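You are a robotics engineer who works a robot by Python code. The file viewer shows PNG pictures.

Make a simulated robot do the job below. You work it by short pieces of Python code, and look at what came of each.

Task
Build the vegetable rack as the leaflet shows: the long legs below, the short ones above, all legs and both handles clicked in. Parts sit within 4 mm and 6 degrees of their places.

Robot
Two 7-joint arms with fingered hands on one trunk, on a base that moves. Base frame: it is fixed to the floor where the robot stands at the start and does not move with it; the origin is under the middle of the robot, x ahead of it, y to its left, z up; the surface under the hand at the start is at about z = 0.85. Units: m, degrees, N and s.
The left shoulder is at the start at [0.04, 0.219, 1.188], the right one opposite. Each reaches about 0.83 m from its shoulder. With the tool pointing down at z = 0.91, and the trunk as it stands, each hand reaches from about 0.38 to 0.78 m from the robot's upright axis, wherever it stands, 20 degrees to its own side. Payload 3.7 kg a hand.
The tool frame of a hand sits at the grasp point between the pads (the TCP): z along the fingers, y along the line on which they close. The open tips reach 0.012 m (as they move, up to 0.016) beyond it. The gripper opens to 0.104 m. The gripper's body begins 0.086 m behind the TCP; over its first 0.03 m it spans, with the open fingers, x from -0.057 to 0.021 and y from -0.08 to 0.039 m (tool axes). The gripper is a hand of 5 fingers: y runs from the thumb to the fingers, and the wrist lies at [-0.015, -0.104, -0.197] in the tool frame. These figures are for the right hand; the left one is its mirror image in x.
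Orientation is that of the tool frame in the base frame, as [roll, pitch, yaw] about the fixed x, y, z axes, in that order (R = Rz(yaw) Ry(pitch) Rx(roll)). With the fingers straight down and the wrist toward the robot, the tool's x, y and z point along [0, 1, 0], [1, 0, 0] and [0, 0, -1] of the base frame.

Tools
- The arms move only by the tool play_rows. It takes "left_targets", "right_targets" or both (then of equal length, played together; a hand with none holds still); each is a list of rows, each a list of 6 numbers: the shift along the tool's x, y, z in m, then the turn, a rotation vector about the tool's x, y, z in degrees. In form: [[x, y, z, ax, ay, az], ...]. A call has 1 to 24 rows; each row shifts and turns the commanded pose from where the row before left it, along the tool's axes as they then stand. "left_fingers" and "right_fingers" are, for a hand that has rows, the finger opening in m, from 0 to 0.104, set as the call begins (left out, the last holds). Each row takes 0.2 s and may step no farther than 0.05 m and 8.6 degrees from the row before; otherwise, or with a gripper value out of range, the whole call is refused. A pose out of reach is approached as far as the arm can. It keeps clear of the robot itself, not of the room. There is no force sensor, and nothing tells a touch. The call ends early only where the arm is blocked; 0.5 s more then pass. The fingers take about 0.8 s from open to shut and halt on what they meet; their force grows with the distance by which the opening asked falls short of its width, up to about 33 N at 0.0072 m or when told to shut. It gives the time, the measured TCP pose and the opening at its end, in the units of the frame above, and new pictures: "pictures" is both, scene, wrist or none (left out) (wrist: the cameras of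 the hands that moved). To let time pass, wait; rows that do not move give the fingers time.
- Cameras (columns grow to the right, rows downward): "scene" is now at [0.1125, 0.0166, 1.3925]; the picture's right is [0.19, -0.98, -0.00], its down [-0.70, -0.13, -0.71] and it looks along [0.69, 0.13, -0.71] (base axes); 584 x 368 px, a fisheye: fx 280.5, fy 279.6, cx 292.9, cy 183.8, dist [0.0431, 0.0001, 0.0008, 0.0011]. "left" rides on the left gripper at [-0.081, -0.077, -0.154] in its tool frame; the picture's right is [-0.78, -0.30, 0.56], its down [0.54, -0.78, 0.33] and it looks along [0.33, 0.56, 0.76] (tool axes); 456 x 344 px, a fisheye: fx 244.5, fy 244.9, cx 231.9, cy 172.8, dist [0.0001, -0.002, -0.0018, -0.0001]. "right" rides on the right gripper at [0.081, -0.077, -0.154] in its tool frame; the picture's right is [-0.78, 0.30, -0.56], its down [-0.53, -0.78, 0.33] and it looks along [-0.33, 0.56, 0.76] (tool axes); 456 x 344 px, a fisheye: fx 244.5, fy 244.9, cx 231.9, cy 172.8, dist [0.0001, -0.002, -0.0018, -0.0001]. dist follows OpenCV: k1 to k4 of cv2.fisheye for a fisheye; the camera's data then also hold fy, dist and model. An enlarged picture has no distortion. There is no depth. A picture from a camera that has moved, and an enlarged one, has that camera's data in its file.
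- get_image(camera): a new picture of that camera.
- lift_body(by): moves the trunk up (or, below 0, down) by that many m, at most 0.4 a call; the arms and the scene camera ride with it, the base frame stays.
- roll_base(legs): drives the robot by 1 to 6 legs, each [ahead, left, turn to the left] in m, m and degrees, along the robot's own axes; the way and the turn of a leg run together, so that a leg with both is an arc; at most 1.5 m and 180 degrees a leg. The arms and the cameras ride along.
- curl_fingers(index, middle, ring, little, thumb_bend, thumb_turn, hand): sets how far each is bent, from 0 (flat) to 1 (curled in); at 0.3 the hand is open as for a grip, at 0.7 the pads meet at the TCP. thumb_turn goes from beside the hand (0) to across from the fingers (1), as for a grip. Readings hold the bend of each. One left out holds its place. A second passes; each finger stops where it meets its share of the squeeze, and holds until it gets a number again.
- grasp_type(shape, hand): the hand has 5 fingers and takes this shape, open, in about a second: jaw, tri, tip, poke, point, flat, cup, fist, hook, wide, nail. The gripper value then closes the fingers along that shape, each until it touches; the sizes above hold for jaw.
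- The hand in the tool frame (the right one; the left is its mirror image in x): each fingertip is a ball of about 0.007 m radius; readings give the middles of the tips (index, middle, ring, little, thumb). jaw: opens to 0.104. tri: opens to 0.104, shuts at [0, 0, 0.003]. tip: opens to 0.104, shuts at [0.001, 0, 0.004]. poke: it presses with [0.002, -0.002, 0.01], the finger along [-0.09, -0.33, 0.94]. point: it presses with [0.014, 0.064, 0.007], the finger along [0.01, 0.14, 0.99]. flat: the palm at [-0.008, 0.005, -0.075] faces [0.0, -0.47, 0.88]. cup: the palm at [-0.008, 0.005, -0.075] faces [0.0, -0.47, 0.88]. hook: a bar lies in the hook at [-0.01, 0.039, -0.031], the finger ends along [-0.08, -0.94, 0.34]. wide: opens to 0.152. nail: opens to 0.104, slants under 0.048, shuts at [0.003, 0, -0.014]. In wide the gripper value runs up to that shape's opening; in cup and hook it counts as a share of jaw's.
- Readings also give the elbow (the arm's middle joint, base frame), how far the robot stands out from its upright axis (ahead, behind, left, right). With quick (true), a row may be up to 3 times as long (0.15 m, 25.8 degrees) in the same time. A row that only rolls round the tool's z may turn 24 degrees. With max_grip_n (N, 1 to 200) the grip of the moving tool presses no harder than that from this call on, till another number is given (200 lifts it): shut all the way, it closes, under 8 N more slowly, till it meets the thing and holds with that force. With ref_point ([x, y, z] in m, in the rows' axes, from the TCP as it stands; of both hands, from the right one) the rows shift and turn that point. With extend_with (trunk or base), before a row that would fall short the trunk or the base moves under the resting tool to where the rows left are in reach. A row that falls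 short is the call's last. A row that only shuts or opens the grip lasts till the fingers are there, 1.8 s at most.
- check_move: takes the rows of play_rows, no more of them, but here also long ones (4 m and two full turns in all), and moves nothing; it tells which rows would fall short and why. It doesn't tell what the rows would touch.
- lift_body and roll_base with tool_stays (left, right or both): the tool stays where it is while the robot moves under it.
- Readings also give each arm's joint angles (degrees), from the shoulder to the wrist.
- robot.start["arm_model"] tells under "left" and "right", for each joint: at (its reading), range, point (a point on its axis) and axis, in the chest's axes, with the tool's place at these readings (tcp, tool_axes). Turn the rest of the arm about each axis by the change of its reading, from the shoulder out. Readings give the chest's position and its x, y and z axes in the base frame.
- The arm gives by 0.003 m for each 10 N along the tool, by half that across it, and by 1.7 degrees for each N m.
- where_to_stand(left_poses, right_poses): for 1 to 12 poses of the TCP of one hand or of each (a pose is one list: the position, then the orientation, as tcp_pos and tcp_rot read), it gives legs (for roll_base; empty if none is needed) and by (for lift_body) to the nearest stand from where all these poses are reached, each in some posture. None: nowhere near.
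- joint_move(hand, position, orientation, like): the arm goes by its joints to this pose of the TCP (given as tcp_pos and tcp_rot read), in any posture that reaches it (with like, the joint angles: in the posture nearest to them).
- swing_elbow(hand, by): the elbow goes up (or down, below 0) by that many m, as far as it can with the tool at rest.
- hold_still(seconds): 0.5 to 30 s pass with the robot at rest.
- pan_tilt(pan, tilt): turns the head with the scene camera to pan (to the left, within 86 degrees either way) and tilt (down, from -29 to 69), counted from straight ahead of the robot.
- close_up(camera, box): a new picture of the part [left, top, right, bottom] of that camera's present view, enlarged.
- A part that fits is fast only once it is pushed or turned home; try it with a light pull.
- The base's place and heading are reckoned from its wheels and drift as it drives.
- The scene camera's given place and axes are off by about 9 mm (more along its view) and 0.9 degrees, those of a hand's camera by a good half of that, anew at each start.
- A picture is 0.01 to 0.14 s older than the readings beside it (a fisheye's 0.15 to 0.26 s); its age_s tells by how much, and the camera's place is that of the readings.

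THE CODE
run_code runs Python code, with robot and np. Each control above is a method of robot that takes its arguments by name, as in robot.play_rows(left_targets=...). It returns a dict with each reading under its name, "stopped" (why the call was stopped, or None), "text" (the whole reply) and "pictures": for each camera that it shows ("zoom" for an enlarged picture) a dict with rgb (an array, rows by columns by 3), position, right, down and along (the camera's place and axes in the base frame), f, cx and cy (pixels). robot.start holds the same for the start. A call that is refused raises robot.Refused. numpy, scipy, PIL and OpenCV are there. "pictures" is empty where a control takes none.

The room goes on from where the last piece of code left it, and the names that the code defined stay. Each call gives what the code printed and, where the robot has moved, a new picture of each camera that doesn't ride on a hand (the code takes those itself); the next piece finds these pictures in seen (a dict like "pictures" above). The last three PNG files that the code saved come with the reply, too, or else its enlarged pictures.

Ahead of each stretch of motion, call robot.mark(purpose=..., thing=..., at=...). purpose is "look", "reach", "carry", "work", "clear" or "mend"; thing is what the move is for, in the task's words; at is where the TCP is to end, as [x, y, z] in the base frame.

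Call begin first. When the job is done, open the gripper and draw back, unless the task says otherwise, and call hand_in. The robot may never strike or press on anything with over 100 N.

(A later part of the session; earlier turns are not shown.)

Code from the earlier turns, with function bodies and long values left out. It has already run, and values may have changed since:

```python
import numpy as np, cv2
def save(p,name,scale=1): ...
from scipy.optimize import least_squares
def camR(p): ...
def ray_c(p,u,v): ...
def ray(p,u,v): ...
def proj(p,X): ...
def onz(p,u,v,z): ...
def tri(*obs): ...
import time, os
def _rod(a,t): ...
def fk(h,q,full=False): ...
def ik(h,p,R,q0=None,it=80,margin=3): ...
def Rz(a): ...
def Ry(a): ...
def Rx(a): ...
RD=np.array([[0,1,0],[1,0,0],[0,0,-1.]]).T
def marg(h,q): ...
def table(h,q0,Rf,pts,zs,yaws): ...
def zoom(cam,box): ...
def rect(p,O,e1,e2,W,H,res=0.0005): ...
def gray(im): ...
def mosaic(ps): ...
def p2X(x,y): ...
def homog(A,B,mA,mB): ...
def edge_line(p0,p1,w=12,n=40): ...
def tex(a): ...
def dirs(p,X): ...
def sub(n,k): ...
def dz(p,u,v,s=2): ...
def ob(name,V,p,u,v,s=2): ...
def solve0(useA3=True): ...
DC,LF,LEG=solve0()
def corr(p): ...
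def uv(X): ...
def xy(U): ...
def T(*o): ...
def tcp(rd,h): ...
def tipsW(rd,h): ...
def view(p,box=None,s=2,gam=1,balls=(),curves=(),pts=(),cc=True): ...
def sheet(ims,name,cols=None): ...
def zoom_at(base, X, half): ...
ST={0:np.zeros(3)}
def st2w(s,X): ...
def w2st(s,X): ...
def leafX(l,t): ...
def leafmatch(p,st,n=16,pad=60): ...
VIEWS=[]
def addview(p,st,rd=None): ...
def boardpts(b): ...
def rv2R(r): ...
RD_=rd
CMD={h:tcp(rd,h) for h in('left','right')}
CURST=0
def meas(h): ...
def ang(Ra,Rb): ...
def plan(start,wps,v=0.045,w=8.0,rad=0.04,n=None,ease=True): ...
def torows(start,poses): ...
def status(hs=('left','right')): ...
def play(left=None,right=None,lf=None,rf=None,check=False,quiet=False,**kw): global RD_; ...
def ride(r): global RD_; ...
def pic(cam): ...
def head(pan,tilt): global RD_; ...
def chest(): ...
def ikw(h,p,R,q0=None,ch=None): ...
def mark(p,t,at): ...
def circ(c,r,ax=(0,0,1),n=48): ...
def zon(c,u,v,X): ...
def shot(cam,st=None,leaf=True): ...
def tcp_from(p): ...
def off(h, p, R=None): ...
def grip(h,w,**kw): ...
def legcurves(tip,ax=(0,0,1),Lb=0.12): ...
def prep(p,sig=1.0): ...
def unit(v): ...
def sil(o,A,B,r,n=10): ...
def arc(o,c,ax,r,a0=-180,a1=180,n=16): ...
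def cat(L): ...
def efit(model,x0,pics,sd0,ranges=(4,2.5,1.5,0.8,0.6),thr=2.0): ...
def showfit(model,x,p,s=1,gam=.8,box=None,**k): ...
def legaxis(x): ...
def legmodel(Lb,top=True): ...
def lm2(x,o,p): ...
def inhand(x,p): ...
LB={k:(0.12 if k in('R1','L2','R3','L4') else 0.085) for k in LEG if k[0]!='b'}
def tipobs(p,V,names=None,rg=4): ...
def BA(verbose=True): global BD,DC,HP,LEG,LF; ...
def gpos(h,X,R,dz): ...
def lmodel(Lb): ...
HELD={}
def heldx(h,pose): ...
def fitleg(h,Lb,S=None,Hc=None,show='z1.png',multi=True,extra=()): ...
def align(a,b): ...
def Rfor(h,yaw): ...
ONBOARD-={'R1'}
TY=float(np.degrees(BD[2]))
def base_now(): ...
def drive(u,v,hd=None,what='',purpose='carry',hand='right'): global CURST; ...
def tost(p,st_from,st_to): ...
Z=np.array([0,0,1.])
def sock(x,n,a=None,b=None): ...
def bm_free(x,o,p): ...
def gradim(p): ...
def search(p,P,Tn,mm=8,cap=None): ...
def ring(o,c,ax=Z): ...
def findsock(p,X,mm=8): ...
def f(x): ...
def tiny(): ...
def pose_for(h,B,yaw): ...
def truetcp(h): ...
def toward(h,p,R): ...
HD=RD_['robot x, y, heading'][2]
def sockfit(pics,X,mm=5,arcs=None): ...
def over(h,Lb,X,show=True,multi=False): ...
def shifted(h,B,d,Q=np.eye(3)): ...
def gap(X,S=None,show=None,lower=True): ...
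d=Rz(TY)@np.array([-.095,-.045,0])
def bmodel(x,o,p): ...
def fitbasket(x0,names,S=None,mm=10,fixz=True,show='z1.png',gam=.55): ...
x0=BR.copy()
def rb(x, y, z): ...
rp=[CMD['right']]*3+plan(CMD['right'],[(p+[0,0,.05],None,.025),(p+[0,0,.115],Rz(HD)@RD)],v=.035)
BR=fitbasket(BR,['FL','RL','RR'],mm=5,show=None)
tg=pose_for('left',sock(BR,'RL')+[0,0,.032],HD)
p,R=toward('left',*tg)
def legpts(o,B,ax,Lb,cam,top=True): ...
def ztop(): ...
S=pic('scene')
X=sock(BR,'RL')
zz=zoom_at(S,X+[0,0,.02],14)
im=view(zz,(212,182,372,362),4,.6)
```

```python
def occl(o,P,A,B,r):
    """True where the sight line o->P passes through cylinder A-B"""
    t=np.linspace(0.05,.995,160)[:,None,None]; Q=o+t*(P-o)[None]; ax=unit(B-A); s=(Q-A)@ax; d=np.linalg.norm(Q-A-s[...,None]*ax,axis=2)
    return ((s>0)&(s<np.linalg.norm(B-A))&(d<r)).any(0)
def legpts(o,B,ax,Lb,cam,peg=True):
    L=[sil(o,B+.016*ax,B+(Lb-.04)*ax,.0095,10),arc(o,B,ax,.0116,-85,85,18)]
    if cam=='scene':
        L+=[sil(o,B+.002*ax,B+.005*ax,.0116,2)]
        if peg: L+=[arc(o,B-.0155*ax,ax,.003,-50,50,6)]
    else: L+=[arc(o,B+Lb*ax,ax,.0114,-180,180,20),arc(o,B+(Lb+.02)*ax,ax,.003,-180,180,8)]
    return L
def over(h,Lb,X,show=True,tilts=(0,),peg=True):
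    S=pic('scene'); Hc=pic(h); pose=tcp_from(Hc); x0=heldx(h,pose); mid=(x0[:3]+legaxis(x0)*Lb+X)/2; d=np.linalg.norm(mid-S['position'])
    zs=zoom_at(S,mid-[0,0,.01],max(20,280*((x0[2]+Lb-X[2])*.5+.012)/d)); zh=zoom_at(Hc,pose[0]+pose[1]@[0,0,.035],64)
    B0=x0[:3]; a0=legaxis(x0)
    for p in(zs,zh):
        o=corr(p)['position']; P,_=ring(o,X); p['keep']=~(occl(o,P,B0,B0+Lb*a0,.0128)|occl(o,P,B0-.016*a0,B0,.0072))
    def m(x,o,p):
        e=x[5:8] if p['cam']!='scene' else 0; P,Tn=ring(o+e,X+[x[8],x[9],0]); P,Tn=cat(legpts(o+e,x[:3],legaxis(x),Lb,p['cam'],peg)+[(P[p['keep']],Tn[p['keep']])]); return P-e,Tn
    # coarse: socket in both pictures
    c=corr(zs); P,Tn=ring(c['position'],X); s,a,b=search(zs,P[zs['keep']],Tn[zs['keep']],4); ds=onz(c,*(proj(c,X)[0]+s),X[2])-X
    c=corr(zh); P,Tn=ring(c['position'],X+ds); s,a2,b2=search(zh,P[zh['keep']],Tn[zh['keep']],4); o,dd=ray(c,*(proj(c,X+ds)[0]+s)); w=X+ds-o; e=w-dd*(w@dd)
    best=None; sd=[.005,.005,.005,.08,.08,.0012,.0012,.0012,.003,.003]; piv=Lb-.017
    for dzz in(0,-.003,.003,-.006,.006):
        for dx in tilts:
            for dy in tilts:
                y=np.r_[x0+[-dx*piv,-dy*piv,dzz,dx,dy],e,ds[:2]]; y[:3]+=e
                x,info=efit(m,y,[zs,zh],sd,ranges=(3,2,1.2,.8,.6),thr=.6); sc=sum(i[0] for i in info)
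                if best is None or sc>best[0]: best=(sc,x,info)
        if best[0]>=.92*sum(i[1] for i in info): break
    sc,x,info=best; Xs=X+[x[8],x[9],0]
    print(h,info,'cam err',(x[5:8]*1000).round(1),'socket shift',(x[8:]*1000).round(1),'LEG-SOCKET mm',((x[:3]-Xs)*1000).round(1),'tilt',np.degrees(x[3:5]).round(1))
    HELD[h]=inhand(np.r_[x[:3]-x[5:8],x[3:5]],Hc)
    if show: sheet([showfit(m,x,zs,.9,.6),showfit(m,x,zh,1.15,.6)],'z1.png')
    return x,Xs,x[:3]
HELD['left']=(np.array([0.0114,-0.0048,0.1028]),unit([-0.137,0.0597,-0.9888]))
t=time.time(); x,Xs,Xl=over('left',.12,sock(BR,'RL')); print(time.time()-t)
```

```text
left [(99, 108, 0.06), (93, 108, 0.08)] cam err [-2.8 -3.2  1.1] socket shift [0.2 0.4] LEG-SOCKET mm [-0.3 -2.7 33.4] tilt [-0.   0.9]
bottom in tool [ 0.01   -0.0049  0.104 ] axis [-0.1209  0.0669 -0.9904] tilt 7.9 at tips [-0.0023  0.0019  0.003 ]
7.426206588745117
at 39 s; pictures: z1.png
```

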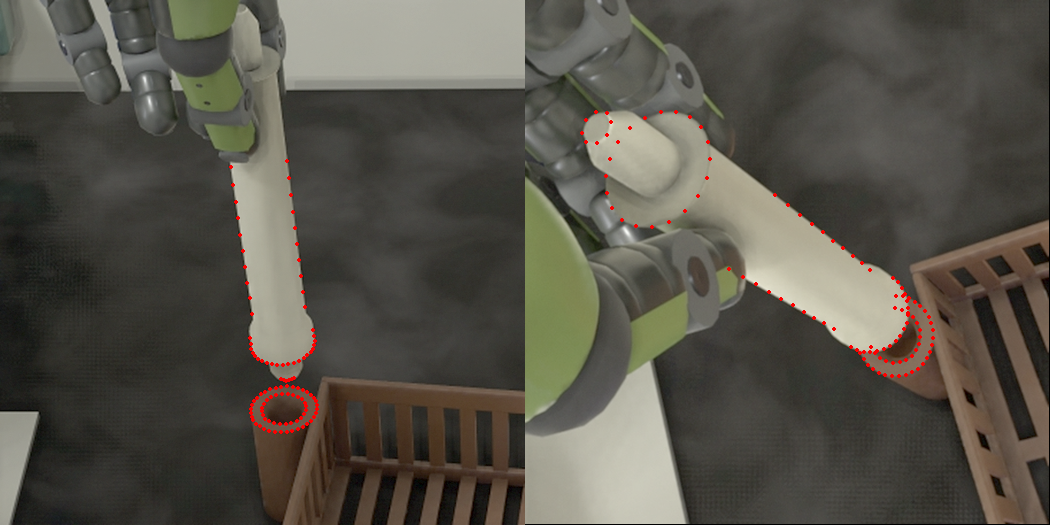

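```python
def insert(h,x,Xs,push=.006,what='long leg'):
    Xl=x[:3]; Q=align(legaxis(x),Z); d=Xs-Xl
    a=shifted(h,Xl,np.r_[d[:2],min(0,d[2]+.022)],Q); b=shifted(h,Xl,d+[0,0,.004],Q); c=shifted(h,Xl,d-[0,0,push],Q)
    t0=meas(h)[0]; c0=CMD[h][0].copy(); mark('work',what,t0+shifted(h,Xl,d,Q)[0]-c0)
    play(**{h:plan(CMD[h],[(a[0],a[1],.006),(b[0],b[1],.006),(c[0],c[1],.003)],rad=.003)+[c]})
    print('give mm',((meas(h)[0]-t0-(CMD[h][0]-c0))*1000).round(1),RD_[h+'_fingertips'])
def gap(X,S=None,mm=4):
    S=S or pic('scene'); p=zoom_at(S,X-[0,0,.015],16); c=corr(p); o=c['position']; w=unit(np.cross(X-o,Z))
    def m(x,o,p):
        T_=X+x[0]*w+x[1]*Z; B=X+x[2]*w+x[3]*Z
        return cat([sil(o,T_-.042*Z,T_-.008*Z,.0125,6),arc(o,T_-.05*Z,Z,.0125,-60,60,12),arc(o,B,Z,.0116,-75,75,20),sil(o,B+.016*Z,B+.03*Z,.0095,4)])
    s,a,b=search(p,*m(np.zeros(4),o,p),mm); q=proj(c,X)[0]; J=np.array([proj(c,X+.001*w)[0]-q,proj(c,X+.001*Z)[0]-q]).T; k=np.linalg.solve(J,s)*.001
    x,info=efit(m,np.r_[k,k],[p],[.003]*4,ranges=(1.5,1,.6),thr=.4); print('gap mm %.2f'%((x[3]-x[1])*1000),(x*1000).round(2),info)
    return showfit(m,x,p,2,.6,box=(192,162,392,402))
insert('left',x,Xs)
i1=gap(Xs)
HELD0=HELD['left']; x2,ims,_=fitleg('left',.12,show=None,multi=False)
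sheet([i1]+ims,'z1.png')
```

```text
left t=41.2 [ 0.7742 -0.4159  1.0068] [176.1, 6.9, 99.8] w 0.0004 meas-cmd mm [ 0.2 -0.5 11.4] deg [ 0.1 -0.5 -0. ] q [75.8, 23.7, -67.2, 81.9, 45.0, -74.7, 56.0]
give mm [0.4 0.7 7.2] [[-0.0069, 0.0154, 0.0059], [0.01, 0.0001, 0.0022], [0.0268, 0.0016, 0.0007], [0.0435, 0.0032, -0.0125], [0.0006, -0.0099, 0.002]]
gap mm 0.33 [-0.57  0.91 -0.65  1.24] [(45, 52, 0.06)]
left leg [ 0.7765 -0.42    0.9024  0.0038  0.0062] [(38, 38, 0.07), (49, 66, 0.12)]
bottom in tool [ 0.0084 -0.0062  0.1019] axis [-0.1164  0.0726 -0.9905] tilt 7.9 at tips [-0.0033  0.001   0.003 ]
at 41 s; pictures: scene, z1.png
```

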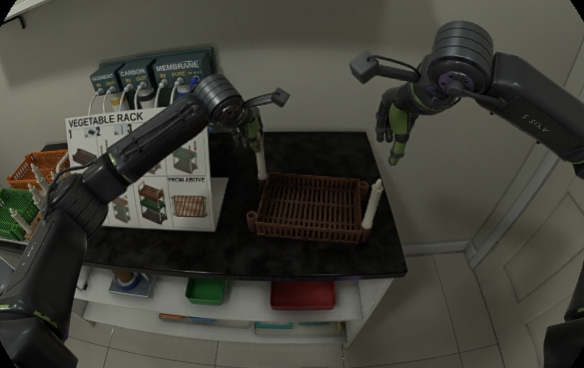

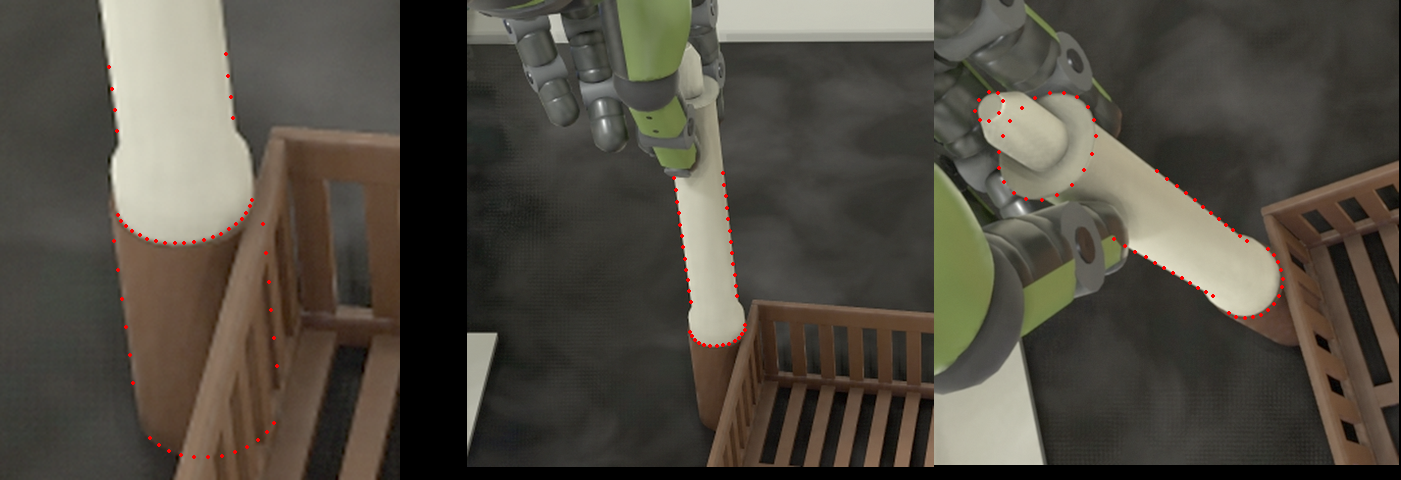

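```python
def pull(h,X,up):
    p,R=CMD[h]; play(**{h:[(p+[0,0,up*k],R) for k in(.4,.8,1)]}); return gap(X+[0,0,.002],mm=5)
i2=pull('left',Xs,.0105); print(RD_['left_fingertips'])
sheet([i1,i2],'z1.png')
```

```text
left t=42.3 [ 0.7745 -0.4156  1.0093] [176.5, 6.7, 100.0] w 0.0003 meas-cmd mm [ 0.5 -0.2  3.4] deg [ 0.2 -0.1  0.1] q [76.3, 23.7, -66.9, 82.3, 45.5, -75.9, 55.9]
gap mm -0.09 [-3.04  2.96 -2.67  2.88] [(47, 52, 0.11)]
[[-0.0077, 0.0142, 0.0053], [0.0102, 0.0007, 0.002], [0.0268, 0.0016, 0.0007], [0.0435, 0.0032, -0.0125], [0.0004, -0.011, 0.0026]]
at 42 s; pictures: scene, z1.png
```

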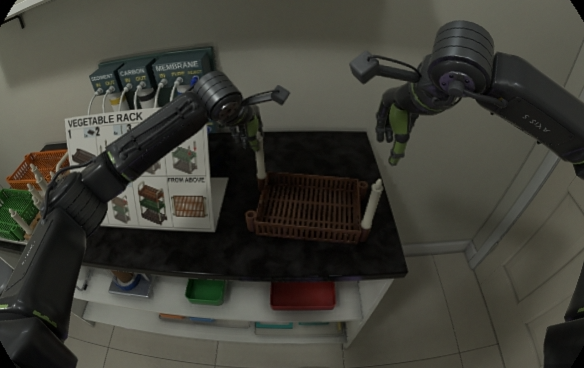

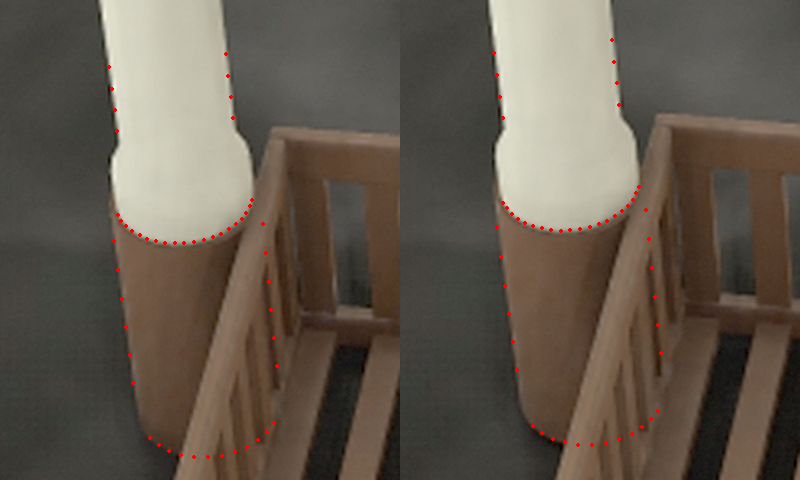

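```python
def release(h,down,wps,w=.046,what='long leg',other=None):
    p,R=CMD[h]; q=p-[0,0,down]; mark('clear',what,wps[-1][0])
    ps=[(q,R)]*3+plan((q,R),[(q+[0,0,.052],None,.025)]+wps,v=.042,rad=.04)
    if down>0.001:
        play(**{h:[(q,R)]},quiet=True); ps=ps[1:]
    kw={h:ps,h[0]+'f':w}
    if other: kw.update(other)
    play(**kw)
release('left',.003,[(rb(.55,.11,1.13),Rz(HD)@RD),(rb(.46,.25,1.15),None)])
BR=fitbasket(BR,['FL','RR'],mm=8,show=None)
def toworld(x): return np.r_[st2w(CURST,x[:3]),x[3]+ST[CURST][2]]
def fromworld(x): return np.r_[w2st(CURST,x[:3]),x[3]-ST[CURST][2]]
BRW=toworld(BR)
r=drive(0.06,0.05,what='long legs',purpose='reach'); HD=RD_['robot x, y, heading'][2]
def relocate(cams=('scene',),legs=True):
    """leaflet (and board) pictures -> this station's place; quick, cameras held fixed"""
    out={}
    for c in cams: out[c]=shot(c)
    Vs=[V for V in VIEWS if V['st']==CURST and V['cam']=='scene']
    def f(s):
        r=[]
        for V in Vs:
            o=V['position']+V['R']@DC['scene'][0]; R=V['R']@rv2R(DC['scene'][1]); Q=Rz(np.degrees(s[2])); o=Q@o+np.r_[s[:2],0]; R=Q@R
            for t,d in V['leaf']:
                c=(leafX(LF,t)-o)@R; c/=np.linalg.norm(c,axis=1)[:,None]; r.append(((c-d)/0.0006).ravel())
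            for n,d in V['pts']:
                c=(LEG[n]-o)@R; c/=np.linalg.norm(c); r.append((c-d)/0.0004)
        return np.concatenate(r)
    s=least_squares(f,ST[CURST],x_scale=.01); ST[CURST]=s.x; S=out['scene']
    if legs:
        tipobs(zoom_at(S,w2st(CURST,(LEG['R2']+LEG['L3'])/2),45),S['V']); s=least_squares(f,ST[CURST],x_scale=.01,loss='soft_l1'); ST[CURST]=s.x
    print('station',CURST,s.x[:2],np.degrees(s.x[2]),'rms',np.sqrt(np.mean(s.fun**2)).round(2)); return S
S=relocate()
def LG(n): return w2st(CURST,LEG[n])
zz=zoom_at(S,(LG('R2')+LG('L3'))/2,45); sheet([view(zz,None,1.2,.8,pts=[LG(n) for n in LEG])],'z1.png')
```

```text
left t=47.4 [ 0.5741 -0.2726  1.1505] [180.0, 0.2, 100.1] w 0.0463 meas-cmd mm [1.4 0.4 0.5] deg [-0.2 -0.  -0. ] q [84.2, 56.9, -50.3, 117.4, 71.1, -101.2, 50.9]
FL 2.02 1.1 | RR 1.96 1.1 | px [-0.  0.  0. -0.]
basket [ 0.719  -0.5537  0.9024  0.0394] yaw 2.26 uv [ 0.606  -0.6634  0.9024] [(59, 60, 0.06), (58, 60, 0.06)]
legs [[ 0.011  0.665 -0.354]] odo [0.0599, 0.053, 9.6] chest [0.0652, 0.0572, 1.1953] [0.9858, 0.1676, -0.002] t 51.2
scene leaflet matches [(215, 4.4), (241, 5.0)]
scene [('L1', [-0.1, 0.1], 34, True), ('L3', [0.2, -0.5], 36, True), ('L4', [0.4, -0.6], 36, True), ('R2', [0.0, -0.1], 35, True), ('R3', [0.2, -0.3], 32, True), ('R4', [0.1, -0.6], 20, False)]
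station 2 [-0.0098  0.0003] -0.08253627370736033 rms 0.43
at 51 s; pictures: scene, z1.png
```

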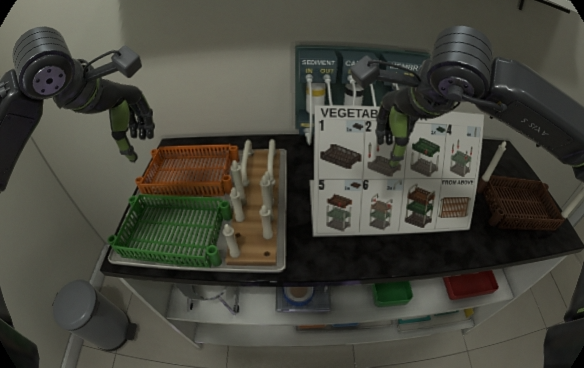

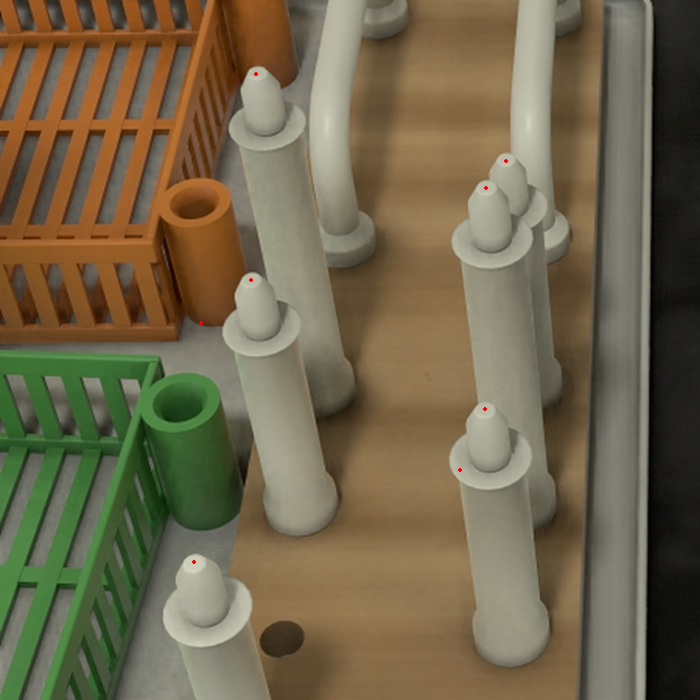

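```python
def handfix(h,name,show=None,mm=7):
    """error of the hand's read position, from its camera's view of a standing leg"""
    Hc=pic(h); X=LG(name); Lb=LB[name]; c0=corr(Hc); q=proj(c0,np.array([X,X-[0,0,Lb+.02]])); m_=q.mean(0); half=max(45,np.abs(q[0]-q[1]).max()/2+28)
    p=zoom(h,[m_[0]-half,m_[1]-half,m_[0]+half,m_[1]+half]); c=corr(p)
    def m(x,o,p):
        Y=X-x; B=Y-(Lb+.02)*Z
        return cat([arc(o,Y-.02*Z,Z,.0114,-135,135,28),arc(o,Y,Z,.003,100,260,6),sil(o,Y-.016*Z,Y-.008*Z,.0056,3),sil(o,B+.016*Z,B+(Lb-.03)*Z,.0095,8),arc(o,B,Z,.0116,-85,85,18)])
    P,Tn=m(np.zeros(3),c['position'],p); s,a,b=search(p,P[:40],Tn[:40],mm); F=X-.02*Z
    o,d=ray(c,*(proj(c,F)[0]+s)); w=F-o; e=w-d*(w@d); best=None
    for k in(0,-.003,.003):
        x,info=efit(m,e+k*d,[p],[.003]*3,ranges=(2,1.2,.8,.5),thr=.6)
        if best is None or info[0][0]>best[1][0][0]: best=(x,info)
    x,info=best; t,R=tcp_from(Hc); print(h,name,'score %.2f/%.2f'%(a,b),info,'hand err mm',(x*1000).round(1),'leg in tool mm',(R.T@(X-t-x)*1000).round(1))
    im=showfit(m,x,p,1,.7)
    if show: sheet([im],show)
    return t+x,R,im
RR3=Rz(HD+8)@RD
g=gpos('right',LG('R3'),RR3,-.035); mark('reach','long leg',g)
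p,R=toward('right',gpos('right',LG('R3'),RR3,.028),RR3)
play(right=plan(CMD['right'],[(p+[0,-.02,.05],R),(p,None,.025)],v=.042),rf=.046)
t,R,im=handfix('right','R3','z1.png')
```

```text
right t=53.6 [0.5668 0.1955 1.0417] [179.9, 0.0, 107.3] w 0.0454 meas-cmd mm [-2.1 -2.2 -1.1] deg [ 0.1  0.1 -0.2] q [96.5, 11.3, -88.2, 92.8, -119.4, 82.5, -104.4]
right R3 score 2.09/1.01 [(67, 74, 0.15)] hand err mm [-1.5  4.3  0.5] leg in tool mm [-7.4  3.3 26.2]
at 54 s; pictures: scene, z1.png
```

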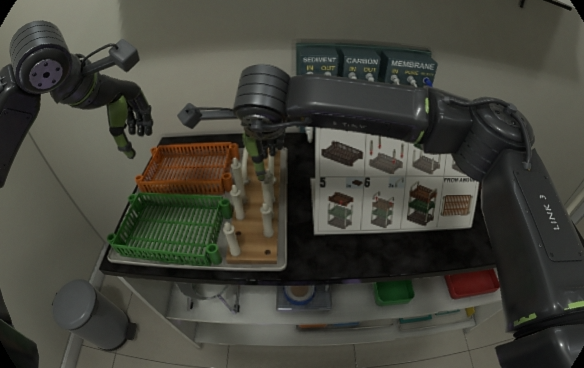

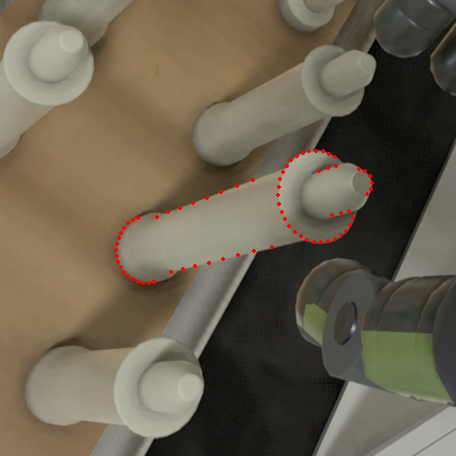

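```python
def descend(h,name,t,R,show='z1.png',dz=-.035):
    g=gpos(h,LG(name),R,dz); p,Rc=CMD[h]; d=g-t
    play(**{h:plan(CMD[h],[(p+np.r_[d[:2],-.018],None,.015),(p+d,None,.02)],rad=.01)})
    return handfix(h,name,show,mm=4)
def closeon(h,name,t,R,w=.008,dz=-.035):
    d=gpos(h,LG(name),R,dz)-t; d[2]=0; p,Rc=CMD[h]; print('last shift mm',(d*1000).round(1))
    if np.linalg.norm(d)<.0008: d*=0
    play(**{h:[(p+d,Rc)]*5,h[0]+'f':w}); print(RD_[h+'_fingertips'])
    HELD[h]=(np.array([.0025 if h=='left' else -.0025,0,LB[name]+.02+dz]),np.array([0,0,-1.]))
t,R,im=descend('right','R3',t,R)
```

```text
right t=55.1 [0.5729 0.1924 0.9829] [179.9, 0.0, 107.2] w 0.0454 meas-cmd mm [-0.7 -1.6  1.4] deg [ 0.1  0.1 -0.3] q [91.1, 11.8, -92.7, 92.6, -125.3, 77.8, -102.1]
right R3 score 2.09/1.09 [(69, 74, 0.1)] hand err mm [-1.3  3.4  0.1] leg in tool mm [ -1.9  -2.8 -35.2]
at 55 s; pictures: scene, z1.png
```

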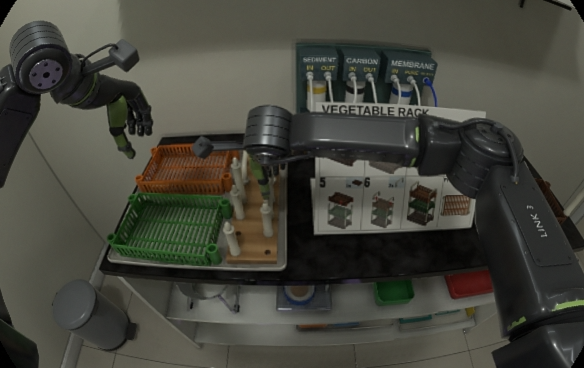

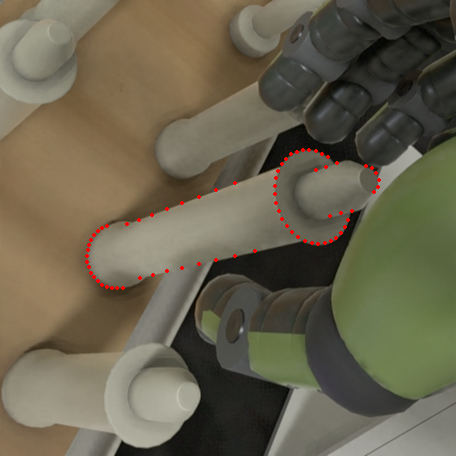

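```python
closeon('right','R3',t,R)
ONBOARD-={'R3'}
p0=CMD['right'][0]
rp=plan(CMD['right'],[(p0+[0,0,.03],None,.012),(p0+[0,0,.15],None),(rb(.46,-.17,1.14),Rz(HD)@RD)],v=0.045,rad=0.035)
RL4=Rz(HD)@RD
p,R=toward('left',gpos('left',LG('L4'),RL4,.028),RL4)
lp=plan(CMD['left'],[(p+[-.01,.01,.05],R),(p,None,.025)],v=.04)
mark('reach','long legs',gpos('left',LG('L4'),RL4,-.035)); print(len(rp),len(lp))
play(right=rp,left=[CMD['left']]*9+lp); print(RD_['right_fingertips'])
t,R,im=handfix('left','L4',None)
x,ims,_=fitleg('right',.12,show=None,multi=False)
sheet([im]+ims,'z1.png')
```

```text
last shift mm [-2.8 -0.3  0. ]
right t=56.6 [0.5701 0.1925 0.9802] [179.8, 0.0, 107.2] w 0.0113 meas-cmd mm [-0.7 -1.2 -1.3] deg [ 0.1 -0.  -0.3] q [91.1, 11.9, -92.8, 93.3, -125.6, 78.1, -101.5]
[[0.0055, 0.0084, 0.002], [-0.0131, 0.0167, 0.0037], [-0.0271, 0.0077, 0.001], [-0.0413, 0.0103, -0.0119], [0.0002, -0.0079, 0.0005]]
13 8
left t=61.2 [0.6054 0.2682 1.0451] [-180.0, 0.2, 99.7] w 0.0463 meas-cmd mm [ 0.3 -0.8  3.1] deg [-0.4 -0.  -0. ] q [78.5, 31.3, -63.6, 96.9, 49.9, -91.2, 55.4]
right t=61.2 [ 0.5463 -0.0368  1.1379] [180.0, -0.1, 100.0] w 0.0104 meas-cmd mm [ 0.4 -2.  -2.1] deg [0.1 0.  0.4] q [105.6, 49.5, -78.1, 118.0, -104.2, 92.1, -113.4]
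[[0.0062, 0.0064, 0.0021], [-0.011, 0.0181, 0.0049], [-0.0273, 0.0075, 0.0015], [-0.0429, 0.0091, -0.0121], [0.0004, -0.0081, 0.0026]]
left L4 score 1.88/1.03 [(71, 74, 0.14)] hand err mm [-2.   1.8  1.6] leg in tool mm [-0.1  2.7 31.7]
right leg [ 0.5453 -0.041   1.0308  0.0521 -0.017 ] [(31, 38, 0.08), (32, 66, 0.1)]
bottom in tool [-0.0036 -0.0012  0.1054] axis [-0.0209  0.0468 -0.9987] tilt 2.9 at tips [-0.0058  0.0036  0.003 ]
at 61 s; pictures: scene, z1.png
```

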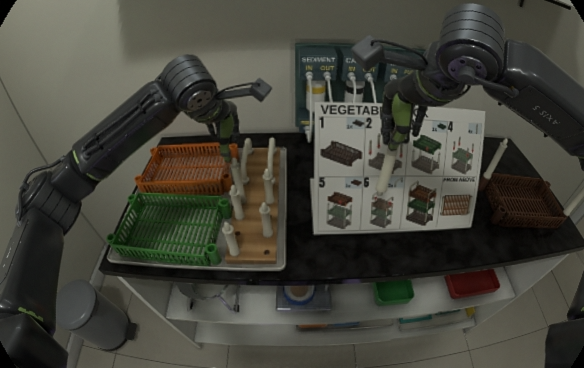

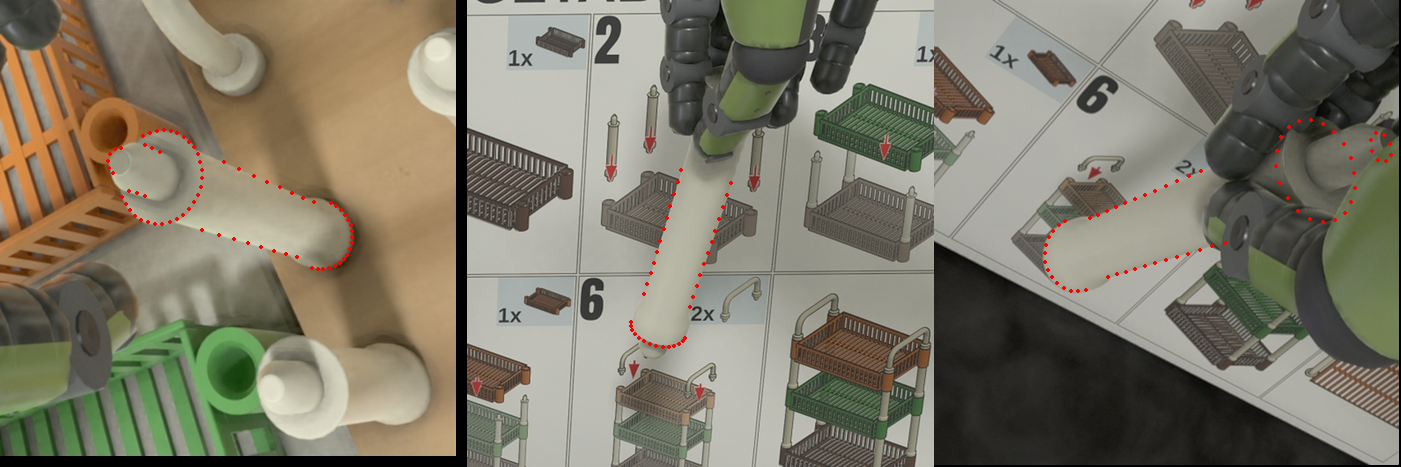

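```python
t,R,im=descend('left','L4',t,R,None)
closeon('left','L4',t,R)
ONBOARD-={'L4'}
Hc=pic('left'); zh=zoom_at(Hc,meas('left')[0],60); sheet([im,view(zh,None,1,.7)],'z1.png')
```

```text
left t=63.5 [0.6128 0.2662 0.9771] [-180.0, 0.1, 99.7] w 0.0463 meas-cmd mm [ 4.6 -0.6  1.8] deg [-0.3  0.  -0. ] q [71.6, 31.5, -67.3, 96.2, 43.8, -84.1, 57.5]
left L4 score 1.89/1.03 [(66, 74, 0.13)] hand err mm [-2.7  2.5  0.2] leg in tool mm [  3.6  -2.2 -36.3]
last shift mm [-2.5  0.8  0. ]
left t=65.0 [0.6086 0.2655 0.9769] [179.9, 0.1, 99.7] w 0.0099 meas-cmd mm [ 2.8 -2.2  1.6] deg [-0.3 -0.1 -0. ] q [71.4, 32.0, -67.3, 97.2, 43.7, -84.4, 57.9]
[[-0.0071, 0.0126, 0.0043], [0.0119, 0.011, 0.0047], [0.0281, 0.006, -0.0004], [0.0427, 0.0075, -0.0117], [0.001, -0.0125, 0.0024]]
at 65 s; pictures: scene, z1.png
```

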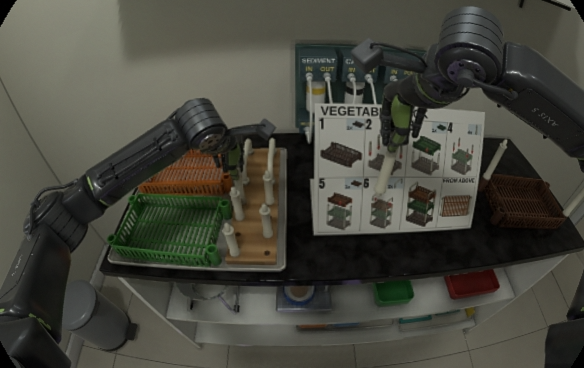

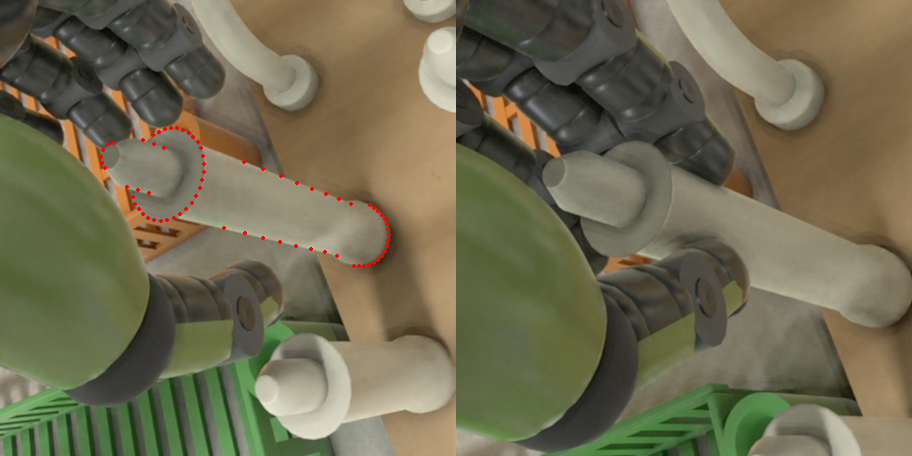

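```python
p0=CMD['left'][0]
lp=plan(CMD['left'],[(p0+[0,0,.03],None,.012),(p0+[0,0,.16],None),(rb(.47,.17,1.18),None)],v=0.045,rad=0.035)
rp=plan(CMD['right'],[(rb(.47,-.17,1.18),None)],v=.01)
mark('carry','long legs',rb(.47,.17,1.18))
play(left=lp,right=[CMD['right']]*(len(lp)-len(rp))+rp)
r=drive(0.06,-0.60,what='long legs'); HD=RD_['robot x, y, heading'][2]
S=relocate(legs=False); print(RD_['left_fingertips'],RD_['right_fingertips'])
BR=fitbasket(fromworld(BRW),['FL','RR'],S,mm=10,show=None)
x,i1,_=fitleg('left',.12,show=None,multi=False); x,i2,_=fitleg('right',.12,show=None,multi=False); sheet(i1+i2,'z1.png')
```

```text
left t=67.6 [0.5012 0.2999 1.1817] [-180.0, 0.1, 99.7] w 0.0103 meas-cmd mm [ 1.5 -2.2  1.7] deg [-0.3  0.  -0. ] q [100.6, 43.9, -64.3, 110.6, 74.3, -102.4, 60.8]
right t=67.6 [ 0.5536 -0.0346  1.1798] [180.0, -0.2, 100.0] w 0.0096 meas-cmd mm [-2.2 -1.4 -0.2] deg [0.2 0.  0.4] q [109.6, 46.6, -75.9, 111.5, -100.5, 95.2, -117.2]
legs [[-0.001 -0.647  0.422]] odo [0.178, -0.6095, 9.7] chest [0.1782, -0.6124, 1.1864] [0.9856, 0.169, -0.0024] t 72.2
scene leaflet matches [(476, 2.2)]
station 3 [-0.0103  0.0046] -0.2981470125443653 rms 0.18
[[-0.0063, 0.0122, 0.0037], [0.0116, 0.0113, 0.0038], [0.0281, 0.006, -0.0004], [0.0433, 0.0071, -0.0114], [-0.0003, -0.0154, 0.0027]] [[0.0061, 0.0089, 0.0038], [-0.0108, 0.0159, 0.0054], [-0.0261, 0.006, 0.001], [-0.043, 0.0077, -0.0121], [0.0001, -0.014, 0.003]]
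FL 2.02 1.1 | RR 1.9 1.01 | px [-0.1  0.   0.1 -0.1]
basket [ 0.7233 -0.5513  0.9024  0.0464] yaw 2.66 uv [ 0.6056 -0.6637  0.9024] [(59, 60, 0.05), (57, 60, 0.04)]
left leg [ 0.6122 -0.3617  1.0783  0.0034 -0.0112] [(26, 38, 0.19), (55, 66, 0.11)]
bottom in tool [ 0.0046 -0.0004  0.1023] axis [-0.0145  0.0016 -0.9999] tilt 0.8 at tips [ 0.0032 -0.0002  0.003 ]
right leg [ 0.6618 -0.7036  1.0735  0.054  -0.03  ] [(38, 38, 0.19), (48, 66, 0.07)]
bottom in tool [-0.0025 -0.0048  0.105 ] axis [-0.0347  0.0454 -0.9984] tilt 3.3 at tips [-0.0061 -0.0002  0.003 ]
at 72 s; pictures: scene, z1.png
```

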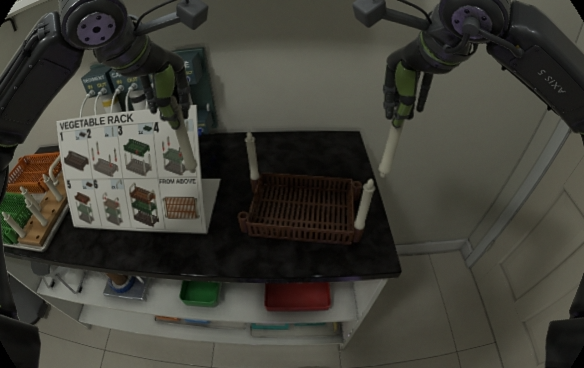

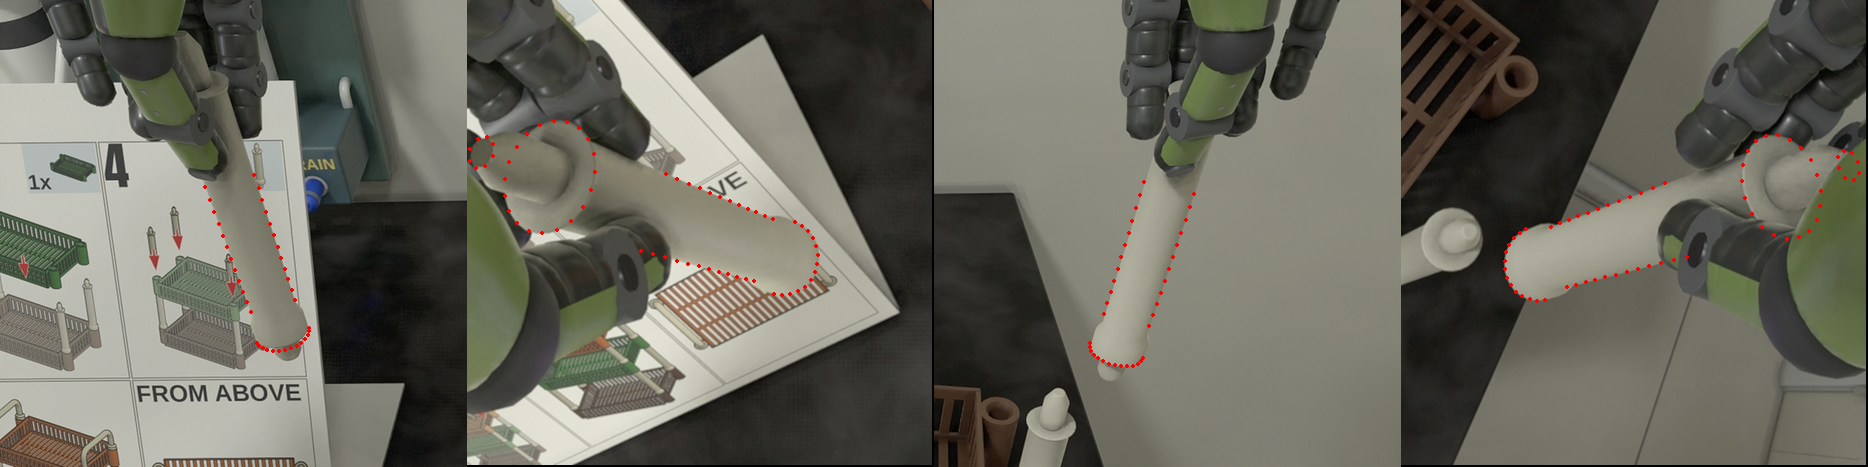

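```python
XL=sock(BR,'FL'); XR=sock(BR,'RR')
tl_=pose_for('left',XL+[0,0,.032],HD); tr_=pose_for('right',XR+[0,0,.032],HD)
pl,Rl=toward('left',*tl_); pr,Rr=toward('right',*tr_)
lp=plan(CMD['left'],[(pl+[0,0,.07],Rl),(pl,None,.02)],v=.035)
rp=plan(CMD['right'],[(np.r_[pr[:2],CMD['right'][0][2]-.005],Rr),(pr+[0,0,.04],None),(pr,None,.02)],v=.04)
mark('carry','long legs',tr_[0]-[0,0,.032]); n=max(len(lp),len(rp))
play(left=[CMD['left']]*(n-len(lp))+lp,right=rp)
xl,XsL,_=over('left',.12,XL); os.replace('z1.png','z2.png')
xr,XsR,_=over('right',.12,XR)
```

```text
left t=75.4 [ 0.6553 -0.4268  1.0354] [-180.0, 0.5, 99.8] w 0.0109 meas-cmd mm [ 3.5 -4.5 -0.7] deg [-0.1  0.2  0.1] q [86.3, 36.3, -75.6, 112.3, 56.1, -91.2, 71.7]
right t=75.4 [ 0.7923 -0.6712  1.0405] [177.3, 2.3, 99.8] w 0.0069 meas-cmd mm [-3.4  0.1 -0. ] deg [-0.   0.1  0.5] q [93.8, 38.0, -85.7, 93.5, -121.0, 75.6, -122.6]
left [(93, 103, 0.06), (92, 105, 0.08)] cam err [-0.9 -0.3  0.9] socket shift [0.1 0.1] LEG-SOCKET mm [-1.9 -3.9 33.8] tilt [1.2 1.9]
bottom in tool [ 0.0006 -0.0033  0.1009] axis [ 0.0192  0.024  -0.9995] tilt 1.8 at tips [ 0.0025 -0.001   0.003 ]
right [(103, 108, 0.07), (81, 106, 0.08)] cam err [-2.5 -0.8  0. ] socket shift [-0.3 -0.1] LEG-SOCKET mm [-0.4  1.8 33.1] tilt [-1.1 -0.6]
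bottom in tool [-0.0018 -0.0029  0.1054] axis [-0.045   0.0267 -0.9986] tilt 3.0 at tips [-0.0064 -0.0001  0.003 ]
at 75 s; pictures: scene, z2.png, z1.png
```

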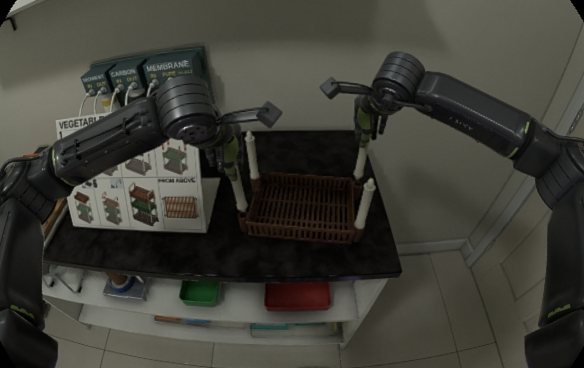

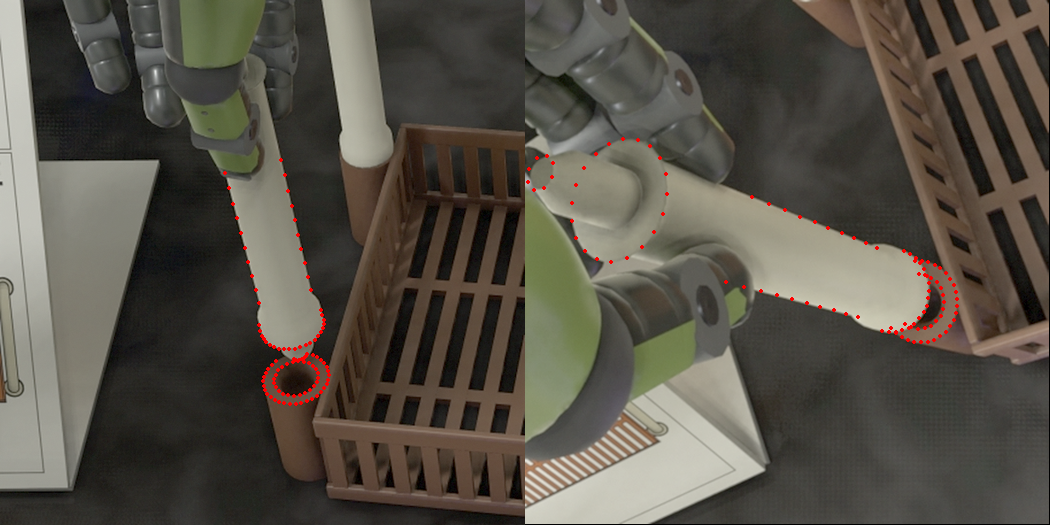

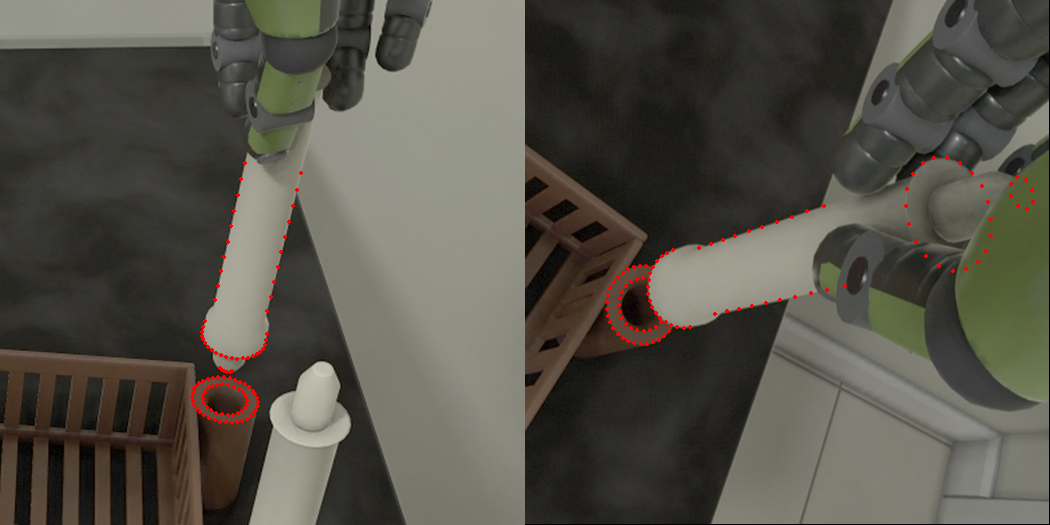

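```python
def insplan(h,x,Xs,push):
    Xl=x[:3]; Q=align(legaxis(x),Z); d=Xs-Xl
    a=shifted(h,Xl,np.r_[d[:2],min(0,d[2]+.022)],Q); b=shifted(h,Xl,d+[0,0,.004],Q); c=shifted(h,Xl,d-[0,0,push],Q)
    return plan(CMD[h],[(a[0],a[1],.006),(b[0],b[1],.006),(c[0],c[1],.003)],rad=.003)+[c]
def insert2(spec,what,push=.006):
    ps={h:insplan(h,*spec[h],push) for h in spec}; t0={h:meas(h)[0]-CMD[h][0] for h in spec}; n=max(len(p) for p in ps.values())
    h=list(spec)[-1]; mark('work',what,ps[h][-1][0]+t0[h]+[0,0,push])
    play(**{h:[CMD[h]]*(n-len(ps[h]))+ps[h] for h in ps})
    for h in spec: print(h,'give mm',((meas(h)[0]-CMD[h][0]-t0[h])*1000).round(1),RD_[h+'_fingertips'])
insert2(dict(left=(xl,XsL),right=(xr,XsR)),'long legs')
S=pic('scene'); g1=gap(XsL,S); g2=gap(XsR,S)
x,i1,_=fitleg('left',.12,show=None,multi=False); x,i2,_=fitleg('right',.12,show=None,multi=False)
sheet([g1,g2,i1[1],i2[1]],'z1.png')
```

```text
left t=77.9 [ 0.6552 -0.4264  1.0019] [178.4, -0.8, 99.8] w 0.0108 meas-cmd mm [ 3.5 -4.7  5.5] deg [-0.4  0.   0. ] q [82.5, 36.3, -78.4, 113.8, 49.6, -89.4, 73.6]
right t=77.9 [ 0.7954 -0.6715  1.0018] [178.3, 2.3, 99.8] w 0.0088 meas-cmd mm [-2.6  0.5  0.5] deg [ 0.4 -0.   0.4] q [90.0, 37.8, -87.4, 92.4, -123.7, 72.3, -121.6]
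left give mm [ 0.  -0.2  6.2] [[-0.0058, 0.0113, 0.004], [0.0116, 0.0113, 0.0038], [0.0281, 0.006, -0.0004], [0.0433, 0.0071, -0.0114], [-0.0007, -0.0148, 0.0015]]
right give mm [0.8 0.4 0.5] [[0.0066, 0.0113, 0.0039], [-0.0105, 0.0109, 0.0039], [-0.0264, 0.0107, 0.0002], [-0.0426, 0.0134, -0.0118], [-0.0001, -0.0114, 0.0026]]
gap mm 0.38 [0.49 0.16 0.53 0.54] [(47, 52, 0.05)]
gap mm -1.55 [-0.37  1.56 -0.26  0.01] [(35, 52, 0.09)]
left leg [ 0.6543 -0.4235  0.9008 -0.0016 -0.0027] [(37, 38, 0.07), (57, 66, 0.14)]
bottom in tool [ 0.003  -0.0029  0.1014] axis [ 0.0087  0.0269 -0.9996] tilt 1.6 at tips [ 0.0039 -0.0002  0.003 ]
right leg [ 0.797  -0.6758  0.9024 -0.0136  0.042 ] [(9, 38, 0.11), (17, 66, 0.21)]
bottom in tool [-0.0007 -0.0028  0.0992] axis [ 0.0069  0.0248 -0.9997] tilt 1.5 at tips [-0.0001 -0.0004  0.003 ]
at 78 s; pictures: scene, z1.png
```

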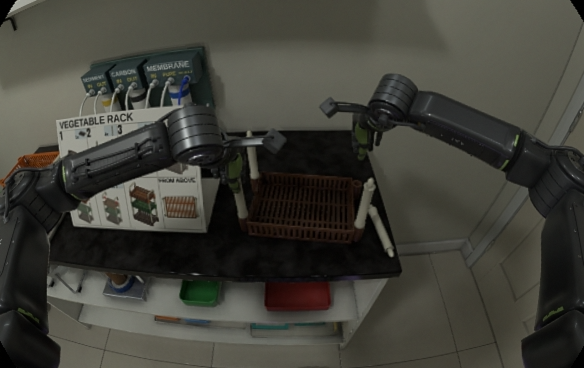

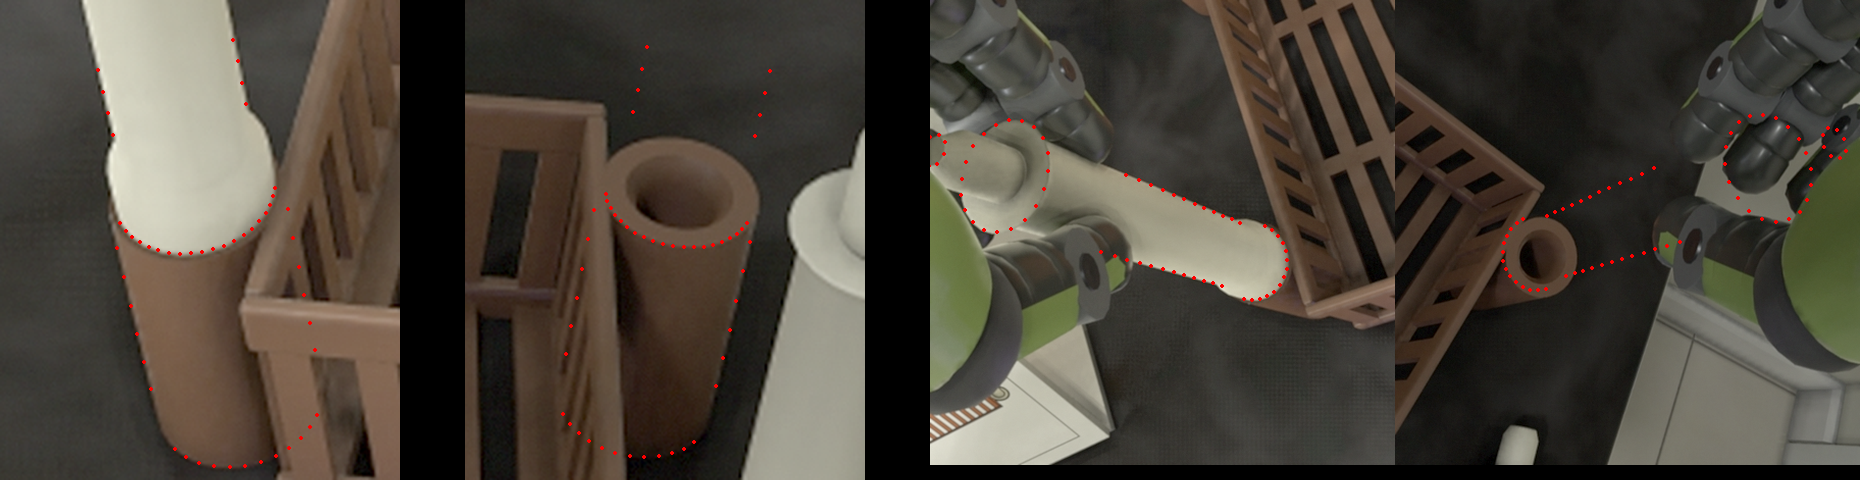

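```python
S=pic('scene'); zz=zoom('scene',[335,185,425,285]); save(S,'z2.png',1.5)
im=view(zz,None,1.7,.7); im.save('z1.png'); print(zz['age_s'])
```

```text
0.2
at 78 s; pictures: z2.png, z1.png
```

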